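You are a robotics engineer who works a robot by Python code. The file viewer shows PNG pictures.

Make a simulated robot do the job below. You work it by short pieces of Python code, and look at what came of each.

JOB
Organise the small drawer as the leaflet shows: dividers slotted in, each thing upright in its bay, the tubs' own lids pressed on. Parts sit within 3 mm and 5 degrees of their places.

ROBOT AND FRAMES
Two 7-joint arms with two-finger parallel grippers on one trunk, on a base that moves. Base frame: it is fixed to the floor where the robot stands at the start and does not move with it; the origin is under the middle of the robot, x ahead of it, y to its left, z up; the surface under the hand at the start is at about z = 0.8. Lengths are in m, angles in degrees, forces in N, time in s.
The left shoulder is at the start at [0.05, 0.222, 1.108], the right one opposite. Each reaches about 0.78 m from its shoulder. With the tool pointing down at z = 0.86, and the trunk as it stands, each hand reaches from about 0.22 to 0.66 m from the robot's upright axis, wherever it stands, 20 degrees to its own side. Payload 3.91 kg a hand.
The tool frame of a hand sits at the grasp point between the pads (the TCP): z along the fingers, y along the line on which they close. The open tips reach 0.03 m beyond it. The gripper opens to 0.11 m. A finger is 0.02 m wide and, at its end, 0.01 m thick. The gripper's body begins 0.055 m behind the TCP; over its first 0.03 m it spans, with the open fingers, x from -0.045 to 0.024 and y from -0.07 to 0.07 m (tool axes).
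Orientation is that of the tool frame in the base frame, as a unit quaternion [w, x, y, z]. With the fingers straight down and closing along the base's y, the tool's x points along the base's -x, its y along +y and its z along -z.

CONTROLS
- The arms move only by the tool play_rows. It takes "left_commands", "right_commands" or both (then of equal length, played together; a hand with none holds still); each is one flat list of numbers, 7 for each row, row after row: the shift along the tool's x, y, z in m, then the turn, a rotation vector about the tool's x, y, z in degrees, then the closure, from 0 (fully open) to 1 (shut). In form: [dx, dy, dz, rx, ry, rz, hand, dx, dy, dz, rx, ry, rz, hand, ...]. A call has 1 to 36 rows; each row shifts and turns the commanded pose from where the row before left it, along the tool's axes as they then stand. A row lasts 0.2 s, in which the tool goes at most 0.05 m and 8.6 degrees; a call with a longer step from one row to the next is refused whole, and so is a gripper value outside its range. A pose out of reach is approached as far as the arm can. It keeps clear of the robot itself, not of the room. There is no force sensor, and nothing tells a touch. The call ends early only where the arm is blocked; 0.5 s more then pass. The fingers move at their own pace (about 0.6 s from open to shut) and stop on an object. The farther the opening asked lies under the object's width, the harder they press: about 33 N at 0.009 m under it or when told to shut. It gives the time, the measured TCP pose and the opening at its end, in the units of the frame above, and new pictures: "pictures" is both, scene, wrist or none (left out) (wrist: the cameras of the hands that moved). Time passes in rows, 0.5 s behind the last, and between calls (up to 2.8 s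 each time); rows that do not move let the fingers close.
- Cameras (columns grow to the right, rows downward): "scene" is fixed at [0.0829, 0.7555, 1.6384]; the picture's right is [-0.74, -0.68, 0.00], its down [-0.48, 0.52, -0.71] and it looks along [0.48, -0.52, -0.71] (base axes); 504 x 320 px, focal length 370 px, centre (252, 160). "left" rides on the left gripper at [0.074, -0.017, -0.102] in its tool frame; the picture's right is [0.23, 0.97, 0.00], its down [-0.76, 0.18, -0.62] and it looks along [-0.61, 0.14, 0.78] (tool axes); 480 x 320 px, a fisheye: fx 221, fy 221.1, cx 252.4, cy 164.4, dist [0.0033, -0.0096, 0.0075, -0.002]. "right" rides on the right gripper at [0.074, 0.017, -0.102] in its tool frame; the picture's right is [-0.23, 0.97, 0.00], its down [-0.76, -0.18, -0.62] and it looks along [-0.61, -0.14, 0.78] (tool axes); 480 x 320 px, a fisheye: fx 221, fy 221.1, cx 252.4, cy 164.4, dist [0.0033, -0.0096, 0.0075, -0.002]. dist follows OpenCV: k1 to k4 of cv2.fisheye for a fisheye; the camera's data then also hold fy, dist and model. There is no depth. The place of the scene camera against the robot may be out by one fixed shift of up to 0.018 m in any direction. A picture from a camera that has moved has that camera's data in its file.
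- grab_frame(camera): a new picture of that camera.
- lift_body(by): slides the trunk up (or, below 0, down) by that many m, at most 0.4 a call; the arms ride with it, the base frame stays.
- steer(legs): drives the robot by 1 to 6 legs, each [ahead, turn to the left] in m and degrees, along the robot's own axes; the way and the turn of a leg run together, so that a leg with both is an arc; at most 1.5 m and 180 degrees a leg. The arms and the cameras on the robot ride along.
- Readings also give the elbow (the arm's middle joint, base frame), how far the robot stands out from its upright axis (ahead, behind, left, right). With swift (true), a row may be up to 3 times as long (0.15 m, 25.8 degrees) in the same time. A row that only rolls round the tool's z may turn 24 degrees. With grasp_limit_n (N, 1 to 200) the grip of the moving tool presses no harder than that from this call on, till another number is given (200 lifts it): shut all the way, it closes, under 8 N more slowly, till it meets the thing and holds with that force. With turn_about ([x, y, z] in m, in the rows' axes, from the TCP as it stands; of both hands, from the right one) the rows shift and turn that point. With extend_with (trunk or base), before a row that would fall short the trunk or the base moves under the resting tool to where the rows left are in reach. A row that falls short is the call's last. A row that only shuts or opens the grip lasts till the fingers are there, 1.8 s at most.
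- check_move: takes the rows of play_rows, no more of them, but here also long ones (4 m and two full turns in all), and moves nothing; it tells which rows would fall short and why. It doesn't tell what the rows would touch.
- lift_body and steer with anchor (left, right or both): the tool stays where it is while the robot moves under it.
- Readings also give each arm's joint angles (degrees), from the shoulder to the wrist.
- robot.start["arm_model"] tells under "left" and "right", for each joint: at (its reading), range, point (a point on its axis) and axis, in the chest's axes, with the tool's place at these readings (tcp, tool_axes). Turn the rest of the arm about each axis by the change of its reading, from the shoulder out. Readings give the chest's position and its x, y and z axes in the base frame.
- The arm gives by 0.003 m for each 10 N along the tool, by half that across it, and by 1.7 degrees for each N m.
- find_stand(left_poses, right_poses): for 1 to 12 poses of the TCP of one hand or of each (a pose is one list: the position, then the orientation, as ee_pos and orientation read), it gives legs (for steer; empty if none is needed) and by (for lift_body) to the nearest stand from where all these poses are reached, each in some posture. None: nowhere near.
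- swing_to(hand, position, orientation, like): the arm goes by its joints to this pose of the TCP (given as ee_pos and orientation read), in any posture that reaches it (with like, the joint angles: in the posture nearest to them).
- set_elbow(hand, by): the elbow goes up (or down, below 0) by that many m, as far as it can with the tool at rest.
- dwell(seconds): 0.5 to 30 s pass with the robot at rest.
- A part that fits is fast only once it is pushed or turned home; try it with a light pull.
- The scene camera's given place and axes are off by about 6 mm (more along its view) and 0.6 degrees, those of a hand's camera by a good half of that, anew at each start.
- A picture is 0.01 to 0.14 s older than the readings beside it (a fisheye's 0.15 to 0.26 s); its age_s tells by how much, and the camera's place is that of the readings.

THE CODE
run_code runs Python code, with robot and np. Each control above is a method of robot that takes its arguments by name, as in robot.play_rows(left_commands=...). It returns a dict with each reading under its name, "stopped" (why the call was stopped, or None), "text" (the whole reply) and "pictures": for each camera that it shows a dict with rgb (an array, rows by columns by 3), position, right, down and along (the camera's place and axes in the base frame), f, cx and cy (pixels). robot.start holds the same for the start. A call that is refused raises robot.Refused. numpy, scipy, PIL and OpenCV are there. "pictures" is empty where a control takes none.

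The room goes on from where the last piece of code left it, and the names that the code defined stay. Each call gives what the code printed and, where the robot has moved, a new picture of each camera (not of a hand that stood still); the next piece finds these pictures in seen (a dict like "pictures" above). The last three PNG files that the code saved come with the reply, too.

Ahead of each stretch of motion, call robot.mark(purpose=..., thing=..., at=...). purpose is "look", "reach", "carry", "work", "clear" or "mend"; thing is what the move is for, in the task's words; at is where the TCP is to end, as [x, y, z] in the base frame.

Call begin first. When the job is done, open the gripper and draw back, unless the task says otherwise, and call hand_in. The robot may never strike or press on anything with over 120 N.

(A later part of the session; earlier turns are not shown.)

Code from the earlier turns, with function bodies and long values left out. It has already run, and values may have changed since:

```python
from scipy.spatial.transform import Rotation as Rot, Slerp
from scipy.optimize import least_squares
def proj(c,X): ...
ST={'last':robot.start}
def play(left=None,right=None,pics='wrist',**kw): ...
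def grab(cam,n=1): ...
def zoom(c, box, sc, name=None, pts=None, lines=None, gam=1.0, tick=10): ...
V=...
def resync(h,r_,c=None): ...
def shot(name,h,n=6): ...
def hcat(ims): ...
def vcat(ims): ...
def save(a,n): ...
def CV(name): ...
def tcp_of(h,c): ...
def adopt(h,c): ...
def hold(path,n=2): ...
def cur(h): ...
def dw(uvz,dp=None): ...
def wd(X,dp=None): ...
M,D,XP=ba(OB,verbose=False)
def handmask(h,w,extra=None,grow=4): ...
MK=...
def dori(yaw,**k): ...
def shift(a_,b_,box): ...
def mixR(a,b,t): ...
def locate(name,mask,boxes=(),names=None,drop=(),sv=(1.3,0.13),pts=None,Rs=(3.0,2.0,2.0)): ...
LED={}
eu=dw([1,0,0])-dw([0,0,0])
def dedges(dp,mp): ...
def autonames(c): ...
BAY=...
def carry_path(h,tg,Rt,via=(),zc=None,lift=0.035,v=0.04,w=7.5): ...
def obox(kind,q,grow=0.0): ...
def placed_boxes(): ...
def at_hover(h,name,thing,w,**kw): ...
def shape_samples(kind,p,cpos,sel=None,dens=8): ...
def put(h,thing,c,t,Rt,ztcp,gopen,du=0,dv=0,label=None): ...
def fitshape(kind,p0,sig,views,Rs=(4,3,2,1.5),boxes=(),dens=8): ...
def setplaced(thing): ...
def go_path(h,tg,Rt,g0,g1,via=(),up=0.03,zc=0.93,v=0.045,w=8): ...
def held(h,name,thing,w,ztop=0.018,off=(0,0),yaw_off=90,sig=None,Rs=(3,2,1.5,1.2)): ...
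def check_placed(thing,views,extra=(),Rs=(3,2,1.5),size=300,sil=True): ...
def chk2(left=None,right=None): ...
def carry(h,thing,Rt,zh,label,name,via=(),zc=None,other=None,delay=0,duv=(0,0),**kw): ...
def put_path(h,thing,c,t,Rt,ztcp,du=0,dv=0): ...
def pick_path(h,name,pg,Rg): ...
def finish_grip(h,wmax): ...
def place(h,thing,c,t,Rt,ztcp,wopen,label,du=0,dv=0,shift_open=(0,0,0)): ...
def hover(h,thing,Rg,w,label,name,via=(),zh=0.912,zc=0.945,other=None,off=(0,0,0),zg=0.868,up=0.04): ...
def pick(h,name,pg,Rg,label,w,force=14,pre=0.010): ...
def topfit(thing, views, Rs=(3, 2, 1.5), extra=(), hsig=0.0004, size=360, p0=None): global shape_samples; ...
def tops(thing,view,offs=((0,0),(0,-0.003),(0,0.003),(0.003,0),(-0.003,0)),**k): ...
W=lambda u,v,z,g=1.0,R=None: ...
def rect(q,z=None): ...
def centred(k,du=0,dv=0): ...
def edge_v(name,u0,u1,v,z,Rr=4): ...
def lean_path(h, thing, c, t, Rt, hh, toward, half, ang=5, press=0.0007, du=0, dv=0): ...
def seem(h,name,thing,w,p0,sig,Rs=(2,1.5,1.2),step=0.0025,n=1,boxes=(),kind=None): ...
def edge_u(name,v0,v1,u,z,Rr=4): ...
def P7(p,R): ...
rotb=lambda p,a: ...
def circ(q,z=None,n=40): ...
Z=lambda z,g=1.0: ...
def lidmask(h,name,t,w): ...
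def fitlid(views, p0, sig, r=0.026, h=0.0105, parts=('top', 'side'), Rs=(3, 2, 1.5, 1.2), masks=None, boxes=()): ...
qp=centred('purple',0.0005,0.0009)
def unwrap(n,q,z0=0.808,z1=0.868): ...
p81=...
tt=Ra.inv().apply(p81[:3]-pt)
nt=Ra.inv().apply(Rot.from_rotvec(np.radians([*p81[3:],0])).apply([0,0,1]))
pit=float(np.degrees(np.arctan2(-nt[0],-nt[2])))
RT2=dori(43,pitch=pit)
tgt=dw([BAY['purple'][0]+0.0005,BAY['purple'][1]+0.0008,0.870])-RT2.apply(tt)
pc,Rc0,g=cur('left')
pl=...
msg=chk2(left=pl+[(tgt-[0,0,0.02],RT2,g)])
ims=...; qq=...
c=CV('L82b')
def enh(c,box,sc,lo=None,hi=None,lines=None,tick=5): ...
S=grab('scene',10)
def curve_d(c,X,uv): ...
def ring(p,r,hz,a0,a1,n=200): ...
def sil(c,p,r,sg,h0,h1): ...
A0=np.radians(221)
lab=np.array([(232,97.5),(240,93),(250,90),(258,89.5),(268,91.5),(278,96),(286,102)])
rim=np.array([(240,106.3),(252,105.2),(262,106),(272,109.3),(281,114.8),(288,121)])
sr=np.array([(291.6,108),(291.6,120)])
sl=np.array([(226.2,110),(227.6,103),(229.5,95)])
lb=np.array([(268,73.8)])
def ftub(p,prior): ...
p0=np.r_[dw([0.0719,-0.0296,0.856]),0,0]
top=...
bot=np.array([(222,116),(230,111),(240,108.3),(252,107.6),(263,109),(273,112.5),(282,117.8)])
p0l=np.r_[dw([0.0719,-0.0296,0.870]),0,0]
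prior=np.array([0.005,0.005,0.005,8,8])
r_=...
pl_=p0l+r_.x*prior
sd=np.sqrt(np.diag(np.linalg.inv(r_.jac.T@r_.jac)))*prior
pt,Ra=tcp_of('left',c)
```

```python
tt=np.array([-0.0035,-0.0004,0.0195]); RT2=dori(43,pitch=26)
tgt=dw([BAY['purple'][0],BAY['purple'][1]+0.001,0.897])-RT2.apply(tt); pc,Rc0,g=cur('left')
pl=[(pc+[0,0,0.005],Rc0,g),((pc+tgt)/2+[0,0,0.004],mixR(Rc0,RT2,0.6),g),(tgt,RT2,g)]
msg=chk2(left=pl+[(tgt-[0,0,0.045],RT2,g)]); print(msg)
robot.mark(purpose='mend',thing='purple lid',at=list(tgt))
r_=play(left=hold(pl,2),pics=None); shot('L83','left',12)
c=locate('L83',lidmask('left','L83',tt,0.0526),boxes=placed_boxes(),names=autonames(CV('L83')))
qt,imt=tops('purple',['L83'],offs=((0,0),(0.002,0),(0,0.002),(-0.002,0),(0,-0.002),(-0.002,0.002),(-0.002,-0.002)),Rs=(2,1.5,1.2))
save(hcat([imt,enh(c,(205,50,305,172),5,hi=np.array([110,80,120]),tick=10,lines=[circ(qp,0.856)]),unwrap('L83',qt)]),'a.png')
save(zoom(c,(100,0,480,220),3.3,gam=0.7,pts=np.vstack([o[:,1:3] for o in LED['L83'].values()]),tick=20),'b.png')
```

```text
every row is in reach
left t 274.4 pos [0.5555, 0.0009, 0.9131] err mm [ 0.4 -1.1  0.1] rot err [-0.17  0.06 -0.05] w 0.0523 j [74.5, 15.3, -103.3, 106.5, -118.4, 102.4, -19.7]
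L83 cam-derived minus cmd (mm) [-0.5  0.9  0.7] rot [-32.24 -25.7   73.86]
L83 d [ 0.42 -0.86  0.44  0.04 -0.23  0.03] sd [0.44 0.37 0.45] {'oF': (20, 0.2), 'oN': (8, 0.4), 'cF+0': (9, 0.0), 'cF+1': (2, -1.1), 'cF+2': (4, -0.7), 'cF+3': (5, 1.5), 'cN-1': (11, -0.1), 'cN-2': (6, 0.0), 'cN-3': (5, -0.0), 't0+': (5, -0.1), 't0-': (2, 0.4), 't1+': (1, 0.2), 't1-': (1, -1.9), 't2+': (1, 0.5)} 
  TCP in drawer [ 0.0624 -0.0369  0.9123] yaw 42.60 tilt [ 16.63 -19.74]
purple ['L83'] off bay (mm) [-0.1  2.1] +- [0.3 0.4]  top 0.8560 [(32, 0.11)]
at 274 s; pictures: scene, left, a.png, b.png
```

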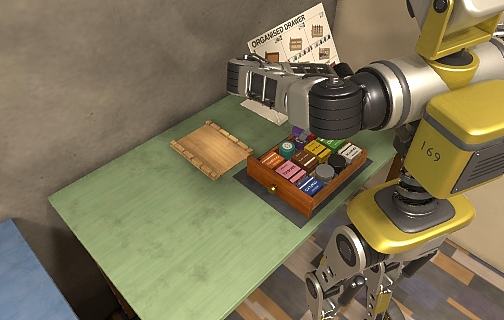

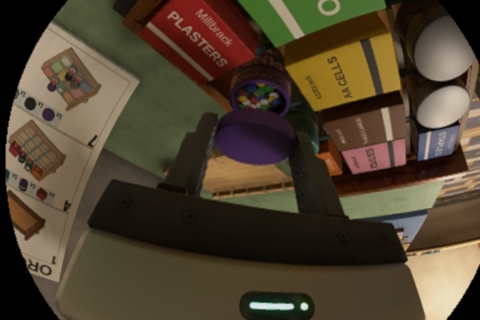

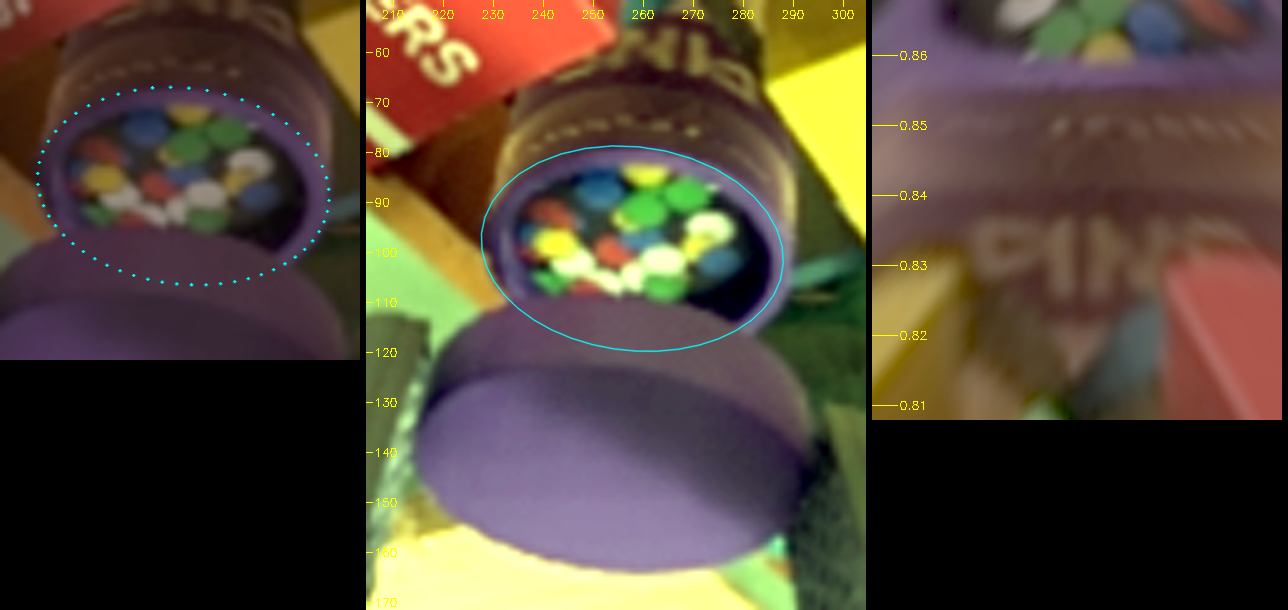

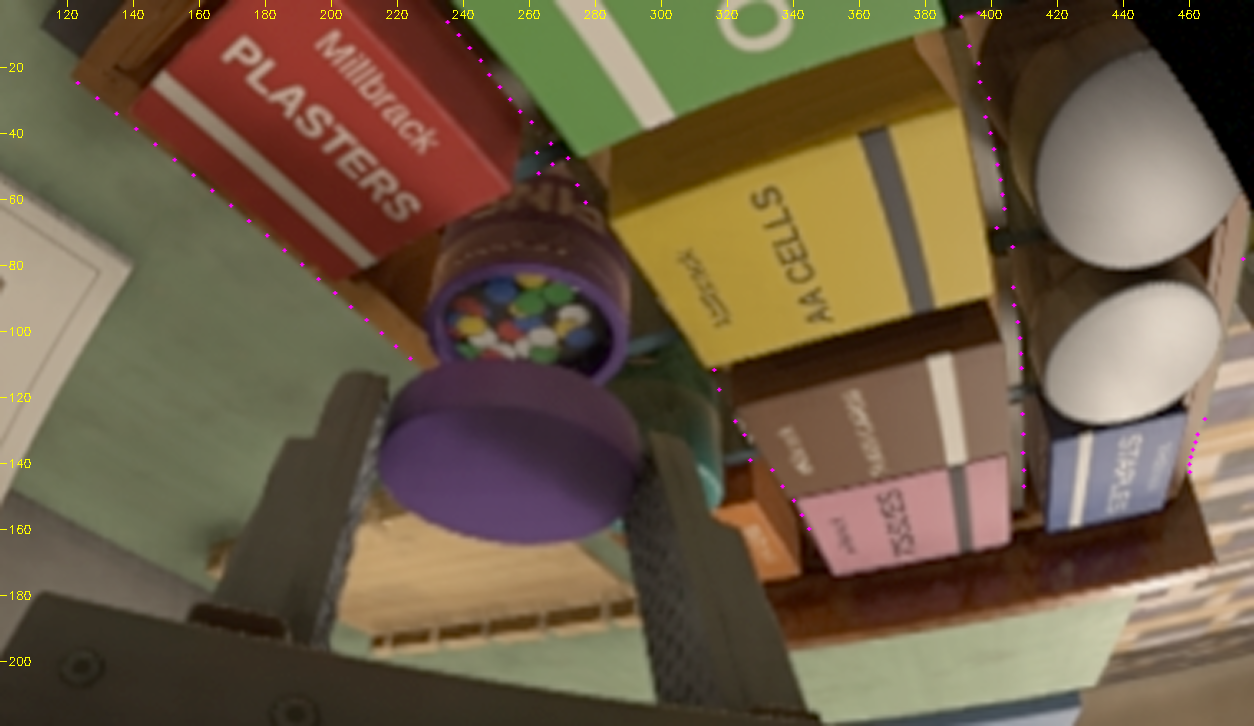

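```python
S=grab('scene',16); V['S83']=('scene',S); cs=CV('S83'); c=CV('L83'); pt,Ra=tcp_of('left',c); mk=handmask('left',0.0526,grow=1)
p83,sd,ims,qq=fitlid(['L83'],np.r_[pt+Ra.apply(tt),0,0],[0.003,0.003,0.003,3,3],parts=('top','side','near'),masks=[mk],Rs=(2,1.5,1.2)); print(((wd(p83[:3])[:2]-BAY['purple'])*1000).round(1),p83[2:].round(4),(sd*[1000,1000,1000,1,1]).round(1),qq,'in tool',(Ra.inv().apply(p83[:3]-pt)*1000).round(1))
def lidlines(p): return [ring(p,0.026,0,0,6.29,40),ring(p,0.026,-0.0105,0,6.29,40)]
def finger_lines(pt,Ra,w):
    return [[pt+Ra.apply([x,sg*(w/2+0.0107),z]) for x,z in((-0.0095,0),(-0.0095,0.03),(0.0095,0.03),(0.0095,0))] for sg in(1,)]
Ls=lidlines(p83)+[circ(qt,0.856),circ(centred('teal',0.0003,0.0015),0.865),rect(centred('yellow',0.001,0.001)),rect(centred('brown',0.001,0.0015))]+finger_lines(pt,Ra,0.0523)
save(vcat([hcat([zoom(cs,(275,112,335,162),10.5,gam=0.7,lines=Ls),zoom(cs,(275,112,335,162),10.5,gam=0.7)]),ims[0]]),'a.png')
```

```text
[-2.1 -1.1] [ 0.8987 -0.0062  0.1032] [0.6 0.6 0.6 0.5 0.5] [(52, 0.12)] in tool [-1.9 -0.7 16. ]
at 274 s; pictures: a.png
```

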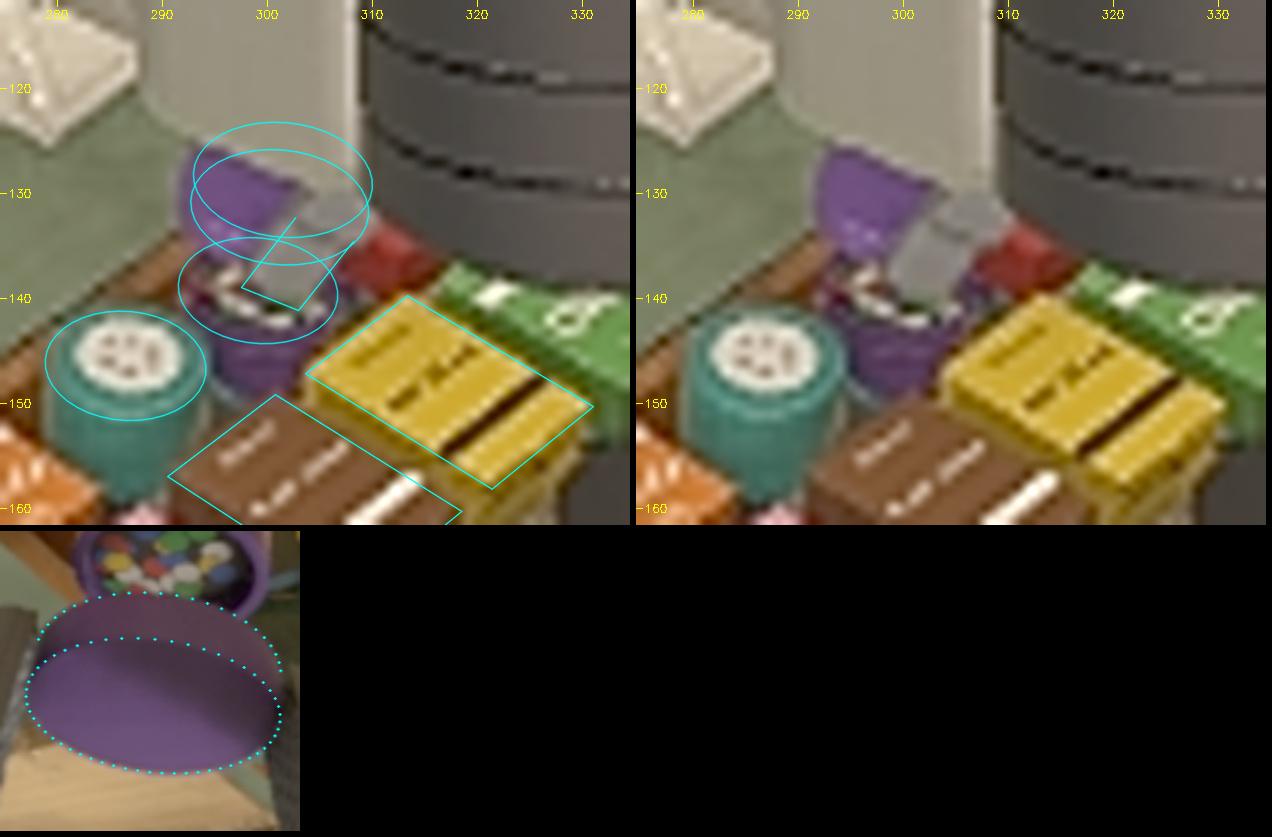

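```python
from scipy.ndimage import map_coordinates
def prof(c,ch,p_,d_,L=3.5):
    s=np.linspace(-L,L,57); a=c['rgb'].astype(float); im={'p':(a[...,0]+a[...,2])/2-a[...,1],'l':a@[0.3,0.59,0.11]}[ch]
    v=map_coordinates(im,[p_[1]+s*d_[1],p_[0]+s*d_[0]],order=3); lo,hi=v[:10].mean(),v[-10:].mean(); w=(v-lo)/(hi-lo)
    return float(L-np.trapezoid(w,s)),round(hi-lo)
def ring_edge(c,p,angs,ch,hz=-0.003):
    out=[]
    for a in angs:
        X=ring(p,0.026,hz,a-0.01,a+0.01,3); uv=proj(c,X); t_=uv[2]-uv[0]; t_/=np.linalg.norm(t_); n=np.array([-t_[1],t_[0]]); ctr=proj(c,p[:3]+[0,0,hz])[0]
        if n@(uv[1]-ctr)<0: n=-n
        out.append(prof(c,ch,uv[1],n))
    return out
aL=np.arctan2(0.68,0.74)
s77=CV('S77'); pT=np.array([0.8344,0.5577,0.8113,0,0])
for ch in 'pl': print('table lid',ch,'left',np.round(ring_edge(s77,pT,aL+np.array([-0.5,-0.25,0]),ch),2).tolist(),'right',np.round(ring_edge(s77,pT,aL+np.pi+np.array([-0.5,-0.25,0]),ch),2).tolist())
for sn,ln in(('S81','L81'),('S82','L82'),('S83','L83')):
    cs=CV(sn); pt,Ra=tcp_of('left',CV(ln)); t0=np.array([-0.0019,-0.0007,0.016]); n_=Ra.apply([-np.sin(np.radians(26)),0,-np.cos(np.radians(26))]); p=np.r_[pt+Ra.apply(t0),np.degrees(-n_[1]),np.degrees(n_[0])]
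    print(sn,((wd(p[:3])[:2]-BAY['purple'])*1000).round(1),p[2:].round(3))
    for ch in 'pl': print('   ',ch,np.round(ring_edge(cs,p,aL+np.array([-0.3,0,0.3]),ch),2).tolist())
    a=cs['rgb'].astype(float); ctr=proj(cs,dw([BAY['teal'][0]+0.0003,BAY['teal'][1]+0.0015,0.8652]))[0]; x0,y0=np.round(ctr).astype(int); sub=np.clip(a[y0-5:y0+6,x0-7:x0+8,0]-110,0,60); yy,xx=np.mgrid[y0-5:y0+6,x0-7:x0+8]
    print('    teal disc centroid - model',round((sub*xx).sum()/sub.sum()-ctr[0],2),round((sub*yy).sum()/sub.sum()-ctr[1],2))
print('mm per px',1/np.diff(proj(cs,[dw([0.07,-0.03,0.87]),dw([0.07,-0.03,0.87])+0.001*np.array([-0.74,-0.68,0])])[:,0]))
```

```text
table lid p left [[0.35, -90.0], [0.46, -89.0], [0.53, -90.0]] right [[0.89, -78.0], [0.69, -83.0], [0.22, -85.0]]
table lid l left [[0.4, 48.0], [1.14, 49.0], [0.74, 45.0]] right [[3.93, 34.0], [4.75, 30.0], [2.51, 28.0]]
S81 [1.9 0.4] [ 0.869 -7.266  8.66 ]
    p [[1.07, -46.0], [1.15, -31.0], [1.5, -42.0]]
    l [[3.25, 26.0], [8.29, -1.0], [-3.37, -1.0]]
    teal disc centroid - model 0.39 -0.87
S82 [-0.7 -1. ] [ 0.873 -2.054  2.439]
    p [[0.96, -47.0], [1.16, -35.0], [1.23, -27.0]]
    l [[1.3, 24.0], [1.55, -13.0], [2.22, -22.0]]
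    teal disc centroid - model 0.39 -0.86
S83 [-2.1 -1.1] [ 0.899 -0.192  0.083]
    p [[0.97, -51.0], [1.2, -50.0], [1.67, -40.0]]
    l [[1.01, 23.0], [1.09, 26.0], [2.18, 31.0]]
    teal disc centroid - model 0.38 -0.86
mm per px [3.1009]
at 274 s; pictures: none, as the robot has not moved
```

```python
TL=np.array([-0.0037,-0.0003,0.0188]); TG=np.array([-0.0001,0.0020]); Rt=RT2; qp=centred('purple',*TG)
adopt('left',c); pc,Rc0,g=cur('left'); tg=dw([*(np.array(BAY['purple'])+TG),0.869])-Rt.apply(TL); xy=tg[:2]; print(wd(tg),wd(pc))
pl=[Z(pc[2]-0.004),Z(pc[2]-0.014),Z(tg[2]+0.005),Z(tg[2]+0.0015),Z(tg[2])]
robot.mark(purpose='carry',thing='purple lid',at=list(tg))
r_=play(left=hold(pl,3),pics=None); shot('L84','left',12); V['S84']=('scene',grab('scene',16))
c=locate('L84',lidmask('left','L84',TL,0.0526),boxes=placed_boxes(),names=autonames(CV('L84')))
def lidcheck(ln,sn):
    c=CV(ln); cs=CV(sn); pt,Ra=tcp_of('left',c); n_=Ra.apply([-np.sin(np.radians(26)),0,-np.cos(np.radians(26))]); p=np.r_[pt+Ra.apply(TL),np.degrees(-n_[1]),np.degrees(n_[0])]
    print('lid off tub (mm)',((wd(p[:3])[:2]-BAY['purple']-TG)*1000).round(1),p[2:].round(4),'scene edge (0.13 = agrees)',np.round(ring_edge(cs,p,aL+np.array([-0.3,0,0.3]),'p'),2).tolist())
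    save(hcat([enh(c,(205,62,305,172),5,hi=np.array([100,70,110]),tick=10,lines=[circ(qp,0.856)]),enh(c,(205,62,305,172),5,hi=np.array([100,70,110]),tick=10,lines=lidlines(p)),zoom(cs,(283,120,318,160),11,gam=0.7)]),'a.png'); return p
p84=lidcheck('L84','S84')
```

```text
adopt: shift [-0.2  0.3 -0.7] rot [-0.19  0.08 -0.44]
[ 0.0626 -0.0362  0.8843] [ 0.0624 -0.0369  0.9123]
STOPPED stopped in row 3 (right hand): the arm was blocked; the commanded pose is now the measured one t: 275.4
left_ee_pos: [0.5573, 0.0014, 0.9047]
left_orientation: [0.208, -0.343, 0.913, 0.082]
left_width: 0.0523
left_joint angles: [76.3, 14.4, -106.8, 105.1, -116.6, 99.1, -18.6]
left_elbow: [0.6157, 0.1952, 1.1594]
right_ee_pos: [0.3113, -0.3217, 0.9599]
right_orientation: [-0.001, 0.453, 0.891, 0.001]
right_width: 0.0801
right_joint angles: [102.1, 87.6, -123.2, 135.9, -105.0, 75.3, -100.7]
right_elbow: [0.0539, -0.4217, 1.2296]
left joints allow a turn about the tool's z of: [160.0, -200.0]
trunk travel left (down, up): [-0.476, 0.007]
robot x, y, heading: [0.1989, 0.0801, -24.7]
stands out: [0.41, 0.293, 0.335, 0.582]
chest position: [0.1973, 0.0805, 1.2339]
chest axes: [[0.9089, -0.4169, 0.0005], [0.4169, 0.9089, 0.0002], [-0.0006, 0.0, 1.0]]
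stopped in row 3 (right hand): the arm was blocked; the commanded pose is now the measured one
left t 275.4 pos [0.5573, 0.0014, 0.9047] err mm [ 2.1 -1.6 20.4] rot err [0.19 0.4  0.54] w 0.0523 j [76.3, 14.4, -106.8, 105.1, -116.6, 99.1, -18.6]
L84 cam-derived minus cmd (mm) [ 1.9 -1.4 19.9] rot [-32.78 -25.25  73.76]
L84 d [ 1.33  0.27  0.54  0.   -0.24  0.18] sd [0.46 0.34 0.45] {'oF': (18, 0.0), 'oN': (8, 0.3), 'cF+0': (10, -0.0), 'cF+1': (2, -0.7), 'cF+2': (1, -0.3), 'cF+3': (3, 1.2), 'cN-1': (10, 0.1), 'cN-2': (7, 0.1), 'cN-3': (5, -0.1), 't0+': (8, 0.1), 't0-': (1, 0.3), 't1+': (1, 1.0), 't1-': (2, -0.7), 't2+': (1, -1.3)} 
  TCP in drawer [ 0.0634 -0.036   0.9039] yaw 42.77 tilt [ 17.16 -19.32]
lid off tub (mm) [0.7 0.2] [0.8886 0.2387 0.4241] scene edge (0.13 = agrees) [[0.14, -52.0], [0.3, -52.0], [0.66, -41.0]]
at 275 s; pictures: scene, left, a.png
```

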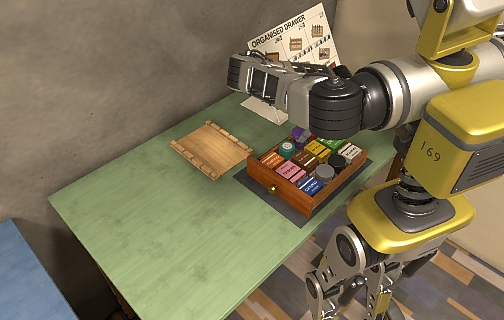

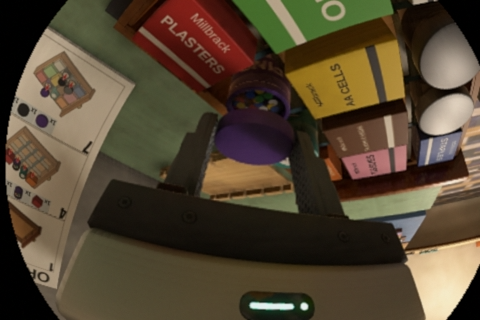

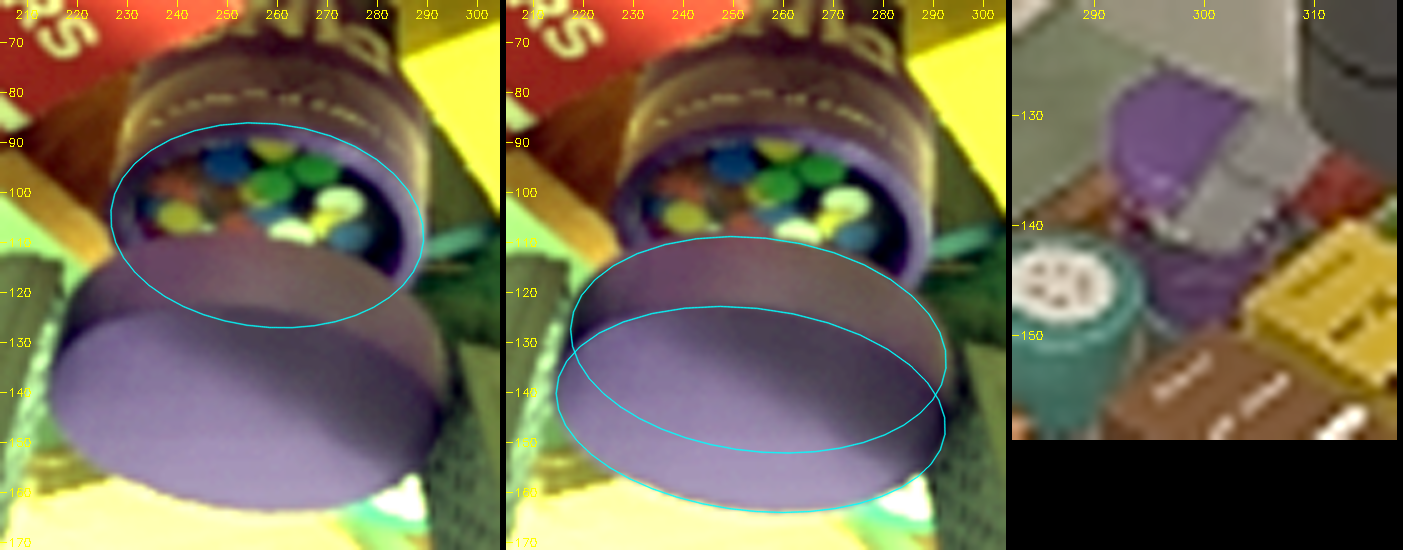

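```python
cs=CV('S84'); r0=ST['last']
pts=np.array([r0['right_elbow'],r0['right_ee_pos'],np.array(r0['right_ee_pos'])+[0,0,0.19],[0.0,-0.47,1.23],[0.0,-0.705,1.23],[-0.2,-0.705,1.23],[0.2,-0.705,1.23]])
print(proj(cs,pts).round(0))
s0=dict(cs); s0['rgb']=robot.start['pictures']['scene']['rgb']
save(hcat([zoom(cs,(300,0,504,240),3.3,gam=0.8,pts=proj(cs,pts),tick=20),zoom(s0,(300,0,504,240),3.3,gam=0.8,pts=proj(cs,pts),tick=20)]),'a.png')
shot('R54','right'); save(zoom(CV('R54'),(0,0,480,320),2.2,gam=0.8,tick=20),'b.png')
print(shift(V['R53'][1],V['R54'][1],(60,10,400,110)),shift(V['S77'][1],V['S84'][1],(400,100,500,250)),shift(V['S77'][1],V['S84'][1],(235,180,330,260)))
```

```text
[[596.  29.]
 [433.  98.]
 [457.  40.]
 [627.  29.]
 [640.  -1.]
 [742.  21.]
 [556. -19.]]
R54 cam-derived minus cmd (mm) [-0.3  0.2  1.1] rot [-27.41 -34.68  98.59]
(array([0.09, 0.06], dtype=float32), 0.999) (array([ 0.11, -0.29], dtype=float32), 0.995) (array([-0.01,  0.01], dtype=float32), 1.0)
at 275 s; pictures: a.png, b.png
```

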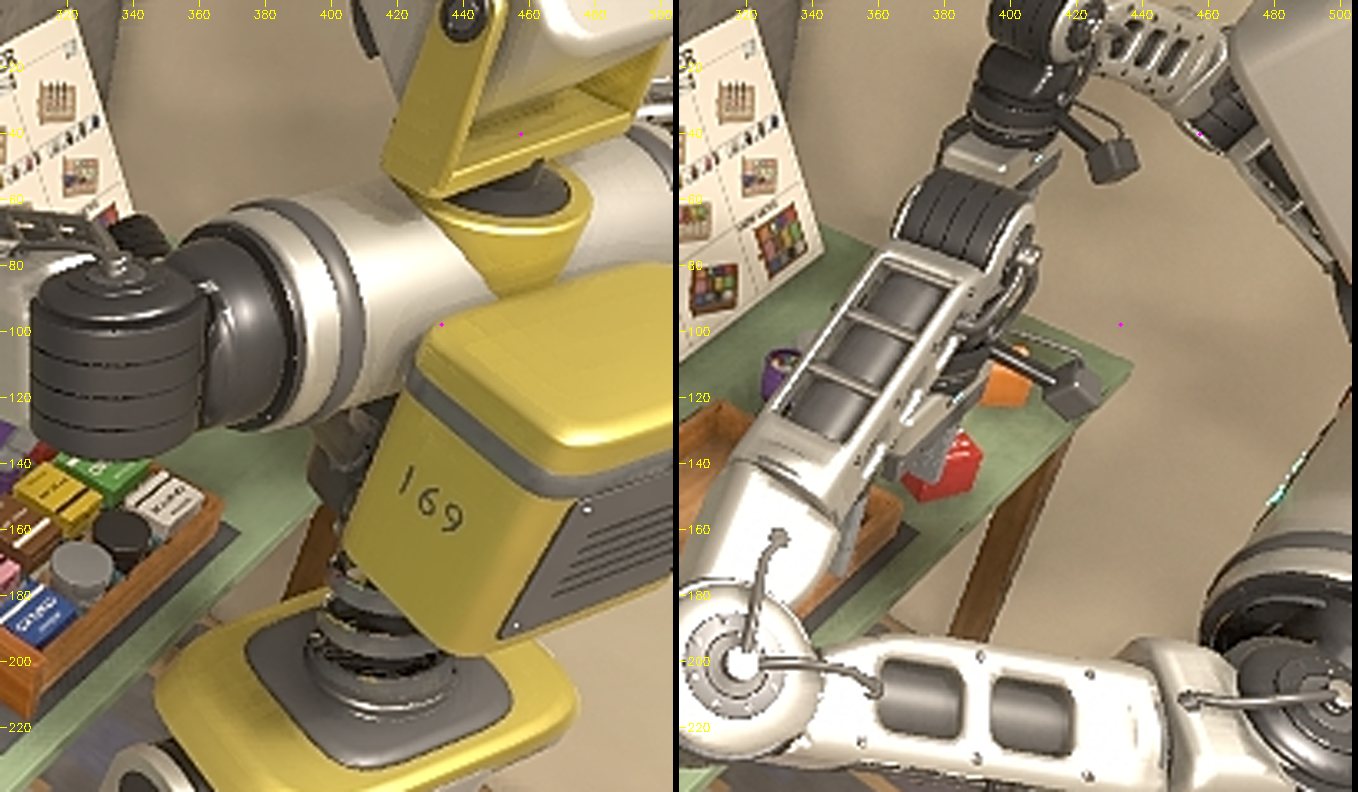

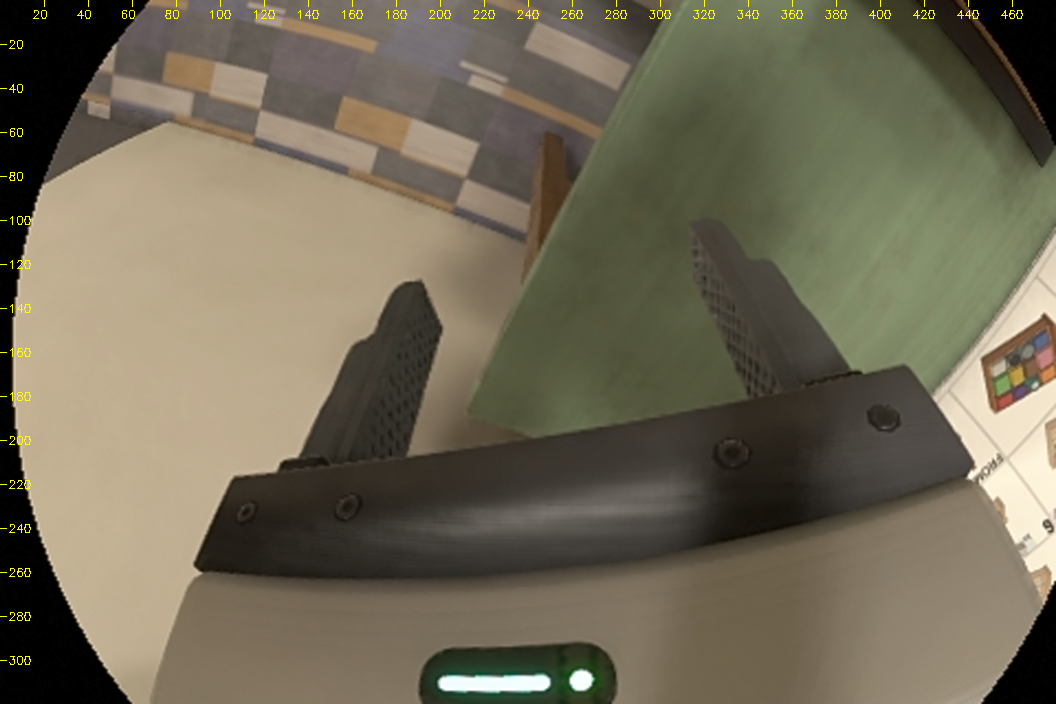

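```python
robot.mark(purpose='mend',thing='purple lid',at=[float(x) for x in ST['last']['left_ee_pos']])
r_=robot.steer(legs=[[-0.012,12.0]],anchor='left'); ST['last']=r_; print(r_['text'])
cl=grab('left',10); cr=grab('right',4)
resync('left',r_,cl); resync('right',r_,cr); V['L85']=('left',cl); V['R55']=('right',cr); V['S85']=('scene',grab('scene',16))
c=locate('L85',lidmask('left','L85',TL,0.0526),boxes=placed_boxes(),names=autonames(CV('L85')))
qt,imt=tops('purple',['L85'],offs=((0,0.002),(0.001,0.001),(-0.001,0.003)),Rs=(2,1.5,1.2))
p85=lidcheck('L85','S85')
```

```text
t: 278.1
left_ee_pos: [0.5567, 0.003, 0.9056]
left_orientation: [0.21, -0.343, 0.912, 0.082]
left_width: 0.0523
left_joint angles: [76.7, 1.0, -106.7, 92.4, -117.1, 96.9, -29.6]
left_elbow: [0.5623, 0.2148, 1.1594]
right_ee_pos: [0.3846, -0.2843, 0.961]
right_orientation: [-0.001, 0.357, 0.934, -0.001]
right_width: 0.0801
right_joint angles: [101.5, 87.4, -122.5, 135.9, -105.0, 75.4, -100.7]
right_elbow: [0.1554, -0.4388, 1.2301]
trunk travel left (down, up): [-0.475, 0.007]
robot x, y, heading: [0.1877, 0.0868, -12.6]
stands out: [0.424, 0.293, 0.293, 0.582]
chest position: [0.1867, 0.0865, 1.2324]
chest axes: [[0.9756, -0.2196, -0.0001], [0.2196, 0.9756, -0.0001], [0.0001, 0.0001, 1.0]]
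L85 d [ 1.59  0.18  1.29 -0.   -0.24  0.12] sd [0.44 0.34 0.45] {'oF': (19, 0.1), 'oN': (9, 0.1), 'cF+0': (10, -0.1), 'cF+1': (2, -0.7), 'cF+2': (5, -0.9), 'cF+3': (5, 1.5), 'cN-1': (10, 0.1), 'cN-2': (6, 0.1), 'cN-3': (5, 0.1), 't0+': (8, 0.1), 't0-': (1, 0.5), 't1+': (2, 0.6), 't1-': (2, -1.5), 't2+': (1, -0.9)} 
  TCP in drawer [ 0.0648 -0.0348  0.9036] yaw 43.18 tilt [ 17.45 -19.41]
purple ['L85'] off bay (mm) [0.1 2.2] +- [0.4 0.4]  top 0.8559 [(28, 0.11)]
lid off tub (mm) [2.  1.5] [0.8884 0.3893 0.217 ] scene edge (0.13 = agrees) [[-0.0, -53.0], [0.05, -53.0], [0.41, -46.0]]
at 278 s; pictures: scene, right, a.png
```

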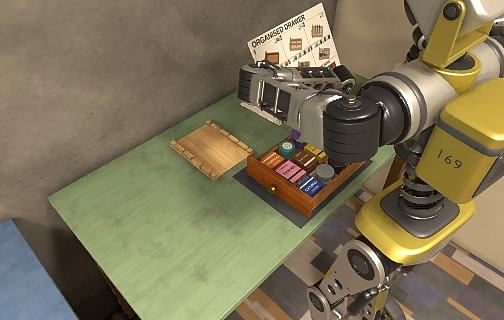

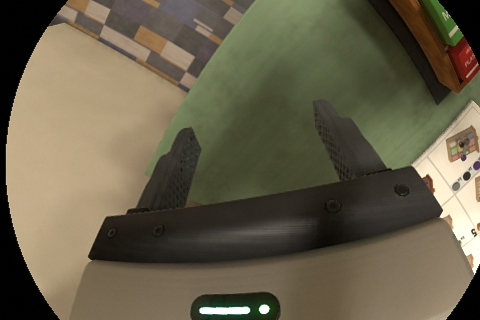

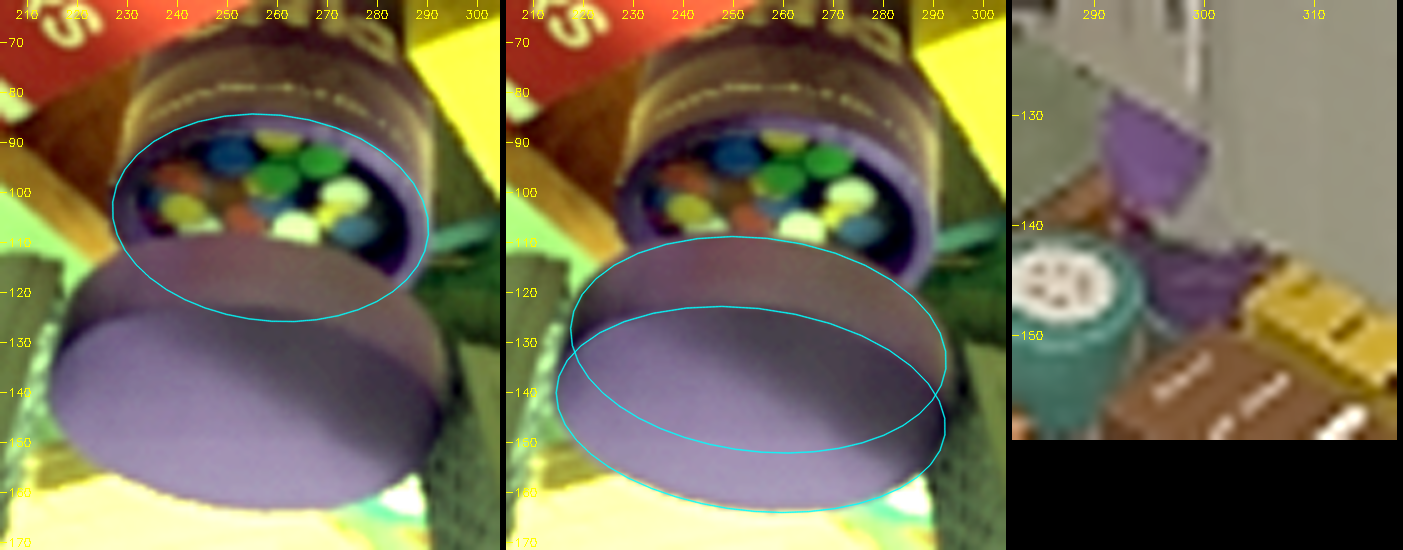

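```python
STAND=(0.1867,0.0865,-12.65,0.125); TG=np.array([0.0,0.0021]); qp=centred('purple',*TG)
adopt('left',c); pc,Rc0,g=cur('left'); tg=dw([*(np.array(BAY['purple'])+TG),0.869])-Rt.apply(TL); xy=tg[:2]
pl=[Z(pc[2]-0.003),Z(pc[2]-0.011),Z(tg[2]+0.004),Z(tg[2]+0.001),Z(tg[2])]; print(chk2(left=pl+[Z(0.868)]))
robot.mark(purpose='carry',thing='purple lid',at=list(tg))
r_=play(left=hold(pl,3),pics=None); shot('L86','left',12); V['S86']=('scene',grab('scene',16))
c=locate('L86',lidmask('left','L86',TL,0.0526),boxes=placed_boxes(),names=autonames(CV('L86')))
p86=lidcheck('L86','S86')
```

```text
adopt: shift [ 0.2  1.5 -1.2] rot [ 0.12  0.05 -0.17]
every row is in reach
left t 279.7 pos [0.5545, 0.0015, 0.8862] err mm [-0.8 -1.6  1.9] rot err [-0.07 -0.05  0.21] w 0.0523 j [74.9, 0.3, -108.6, 90.8, -119.3, 94.7, -29.3]
L86 cam-derived minus cmd (mm) [-0.1 -1.   0.5] rot [-32.52 -25.62  73.45]
L86 d [ 1.22 -0.67  0.6   0.08 -0.15 -0.01] sd [0.44 0.35 0.49] {'oF': (2, 0.1), 'oN': (8, 0.1), 'cF+1': (2, -0.3), 'cN-1': (11, -0.3), 'cN-2': (6, 0.3), 'cN-3': (3, 0.4), 't0+': (6, 0.0), 't1+': (1, -0.1)} 
  TCP in drawer [ 0.0618 -0.0363  0.8836] yaw 43.16 tilt [ 16.83 -19.72]
lid off tub (mm) [-0.9 -0.2] [ 0.8683 -0.1748 -0.0559] scene edge (0.13 = agrees) [[0.57, -48.0], [0.17, -33.0], [0.74, -40.0]]
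at 280 s; pictures: scene, left, a.png
```

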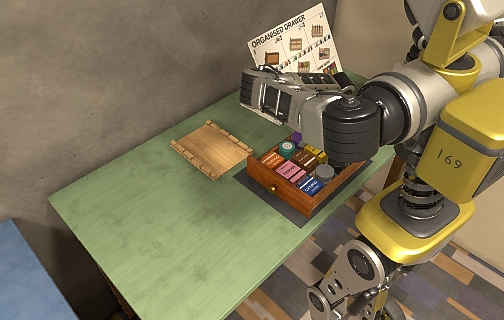

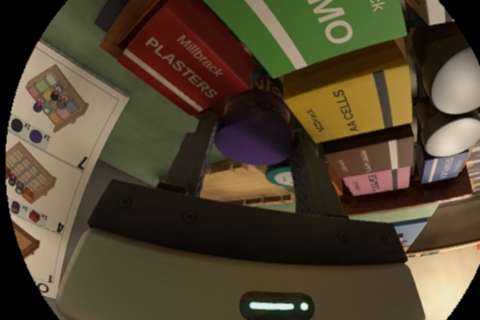

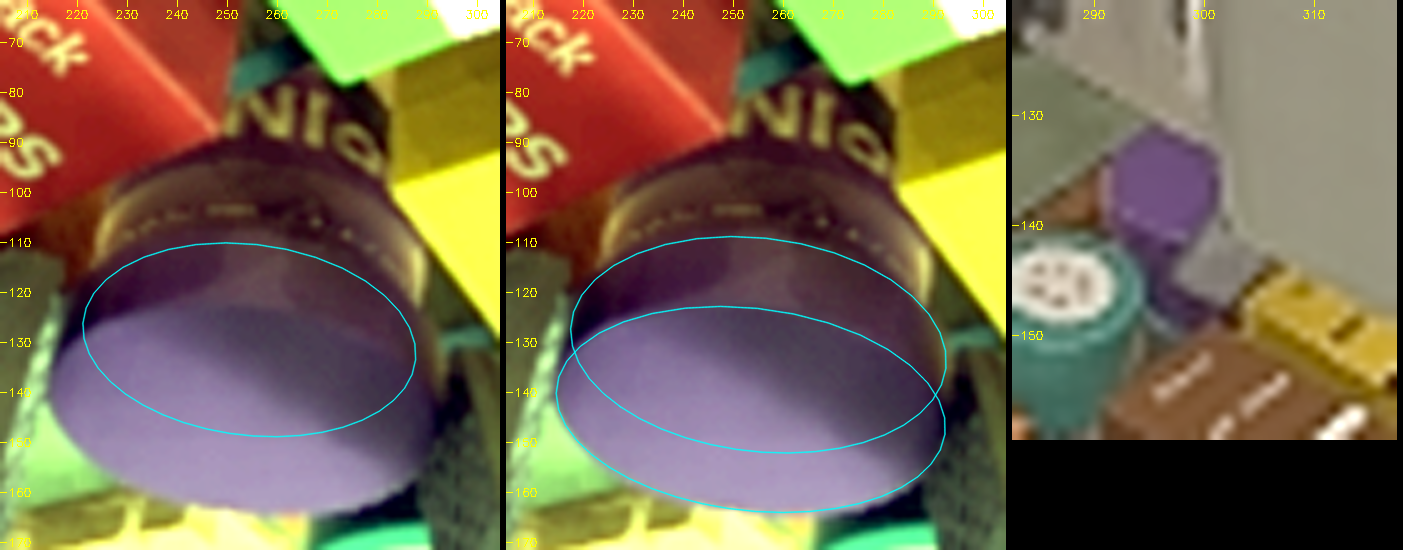

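```python
adopt('left',c); pc,Rc0,g=cur('left'); xy=pc[:2]+0.0004*eu[:2]
pl=[Z(pc[2]-0.0012),Z(pc[2]-0.0027),Z(pc[2]-0.0042),Z(pc[2]-0.0057),Z(pc[2]-0.007)]
robot.mark(purpose='work',thing='purple lid',at=list(pl[-1][0]))
r_=play(left=hold(pl,1),pics=None); shot('L87','left',12); V['S87']=('scene',grab('scene',16))
c=locate('L87',lidmask('left','L87',TL,0.0526),boxes=placed_boxes(),names=autonames(CV('L87')))
p87=lidcheck('L87','S87')
```

```text
adopt: shift [-0.9 -0.2 -0.7] rot [-0.17 -0.06  0.08]
left t 281.0 pos [0.5553, 0.0013, 0.8793] err mm [ 0.5 -1.6  2.7] rot err [-0.07 -0.05  0.21] w 0.0523 j [74.3, 0.1, -109.1, 90.0, -119.8, 94.1, -29.4]
L87 cam-derived minus cmd (mm) [ 0.7 -0.7  2.4] rot [-32.57 -25.79  73.5 ]
L87 d [ 0.63 -0.33  0.01  0.03 -0.02  0.02] sd [0.41 0.32 0.41] {'oF': (2, -0.2), 'oN': (7, 0.2), 'cF+1': (2, 0.4), 'cN-1': (10, -0.0), 'cN-2': (4, 0.2), 'cN-3': (1, -0.5), 't0+': (5, -0.1), 't0-': (3, -0.2), 't1+': (1, 0.3)} 
  TCP in drawer [ 0.0624 -0.0366  0.8788] yaw 43.12 tilt [ 17.01 -19.79]
lid off tub (mm) [-0.3 -0.5] [ 0.8635  0.0076 -0.1141] scene edge (0.13 = agrees) [[0.74, -44.0], [0.2, -32.0], [0.73, -49.0]]
at 281 s; pictures: scene, left, a.png
```

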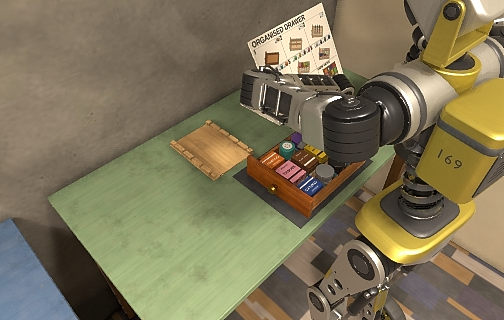

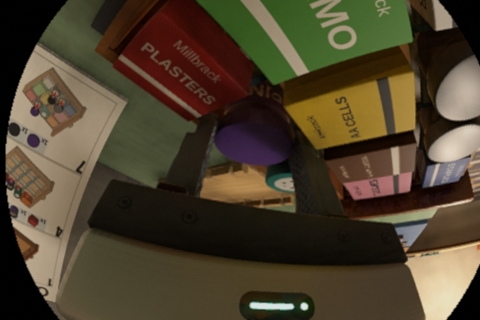

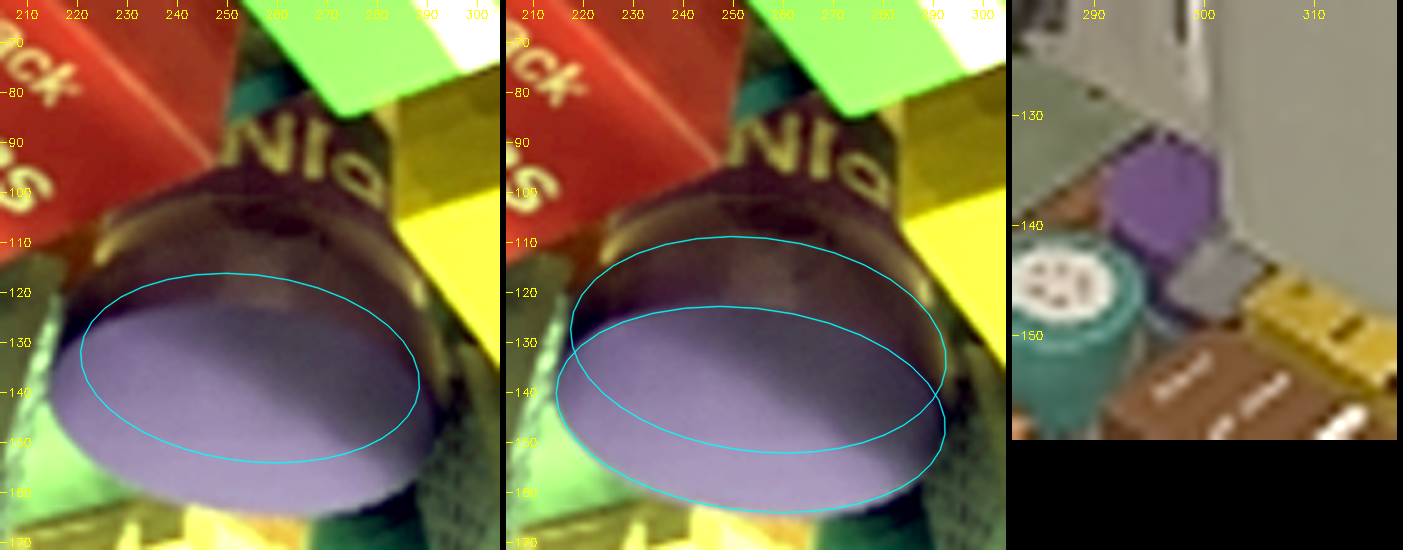

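```python
z0=cur('left')[0][2]
robot.mark(purpose='work',thing='purple lid',at=list(Z(0.878)[0]))
r_=play(left=[Z(z0-0.003),Z(z0-0.0065),Z(z0-0.010)],pics=None); shot('L88','left',12); V['S88']=('scene',grab('scene',16))
c=locate('L88',lidmask('left','L88',TL,0.0526),boxes=placed_boxes(),names=autonames(CV('L88')))
p88=lidcheck('L88','S88')
save(hcat([zoom(CV(n),(200,60,310,175),4,gam=0.5) for n in('L86','L87','L88')]),'b.png')
```

```text
left t 281.8 pos [0.5552, 0.0014, 0.8765] err mm [ 0.4 -1.5  9.9] rot err [ 0.29 -0.69  0.26] w 0.0523 j [74.0, -0.4, -109.5, 89.3, -120.3, 94.2, -29.3]
L88 cam-derived minus cmd (mm) [-0.9 -2.1  9.1] rot [-32.85 -26.26  73.15]
L88 d [ 0.22  0.56  0.72  0.03 -0.1   0.17] sd [0.45 0.32 0.45] {'oF': (2, -0.3), 'oN': (6, 0.1), 'cF+1': (2, 0.2), 'cN-1': (10, 0.0), 'cN-2': (2, 0.4), 't0+': (4, 0.0), 't0-': (2, 0.2), 't1+': (1, 0.3), 't1-': (1, -1.5)} 
  TCP in drawer [ 0.0622 -0.0371  0.877 ] yaw 43.15 tilt [ 17.28 -20.25]
lid off tub (mm) [-0.4 -1. ] [ 0.8619  0.2778 -0.5847] scene edge (0.13 = agrees) [[0.72, -43.0], [0.37, -33.0], [0.73, -52.0]]
at 282 s; pictures: scene, a.png, b.png
```

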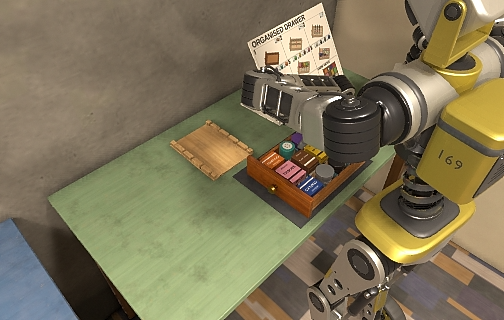

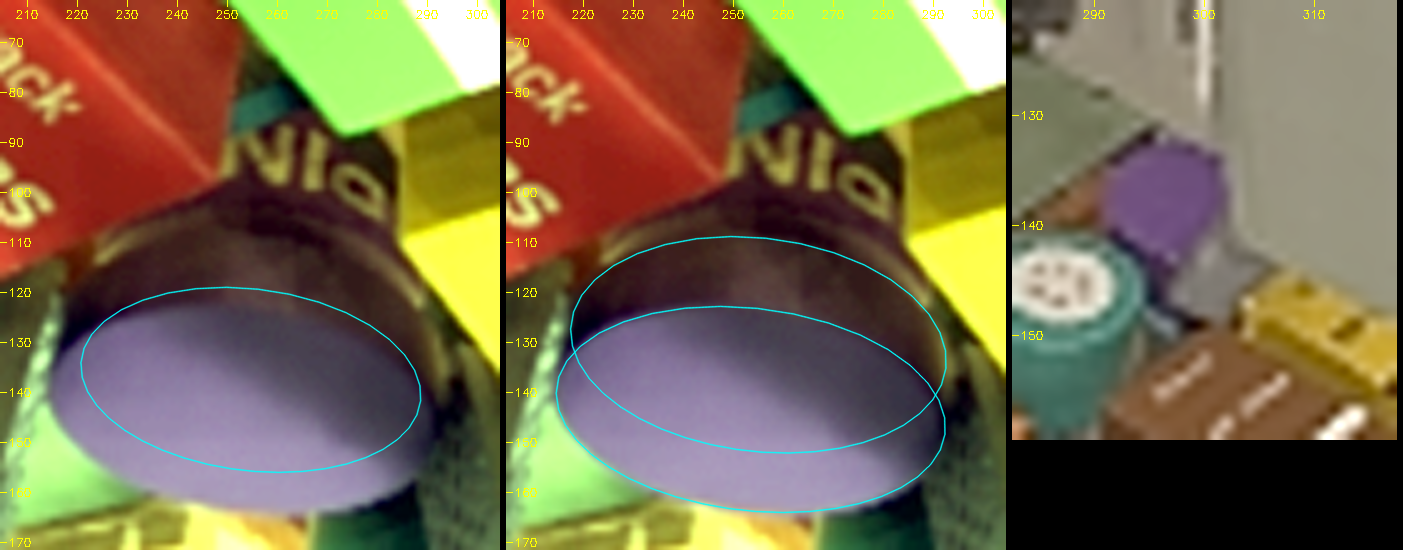

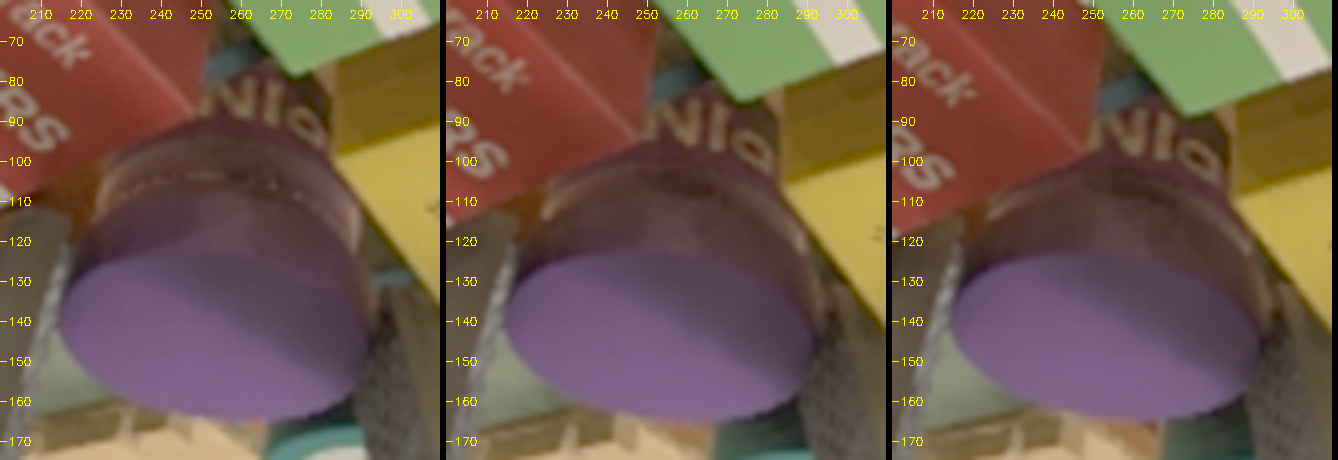

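```python
robot.mark(purpose='work',thing='purple lid',at=list(Z(0.884)[0]))
r_=play(left=hold([Z(0.874),Z(0.880),Z(0.8845)],1),pics=None); shot('L89','left',12); V['S89']=('scene',grab('scene',16))
c=locate('L89',lidmask('left','L89',TL,0.0526),boxes=placed_boxes(),names=autonames(CV('L89')))
p89=lidcheck('L89','S89')
save(hcat([zoom(CV(n),(200,60,310,175),4,gam=0.5) for n in('L86','L88','L89')]),'b.png')
print('label',shift(V['L88'][1],V['L89'][1],(254,89,282,106)),'red',shift(V['L88'][1],V['L89'][1],(170,50,225,100)))
```

```text
left t 282.7 pos [0.5558, 0.0015, 0.8871] err mm [ 1.  -1.4  2.6] rot err [-0.13  0.04  0.32] w 0.0523 j [75.1, 0.2, -108.6, 90.9, -119.0, 94.7, -29.2]
L89 cam-derived minus cmd (mm) [-0.  -1.7  2.2] rot [-32.54 -25.64  73.51]
L89 d [ 1.81  0.56  0.59  0.05 -0.13  0.03] sd [0.57 0.49 0.58] {'oF': (1, 1.4), 'oN': (8, 0.9), 'cF+1': (1, -1.2), 'cN-1': (9, -0.3), 'cN-2': (5, -0.2), 'cN-3': (4, 0.5), 't0+': (4, -0.6), 't0-': (1, 0.8), 't1+': (1, 0.4), 't1-': (2, -0.0)} 
  TCP in drawer [ 0.0612 -0.0363  0.8866] yaw 43.07 tilt [ 16.9  -19.71]
lid off tub (mm) [-1.5 -0.2] [ 0.8714 -0.0816 -0.0255] scene edge (0.13 = agrees) [[0.47, -50.0], [0.34, -36.0], [0.64, -35.0]]
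label (array([-0.18, -0.52], dtype=float32), 0.88) red (array([ 2.1 , -5.71], dtype=float32), 0.967)
at 283 s; pictures: scene, left, a.png, b.png
```

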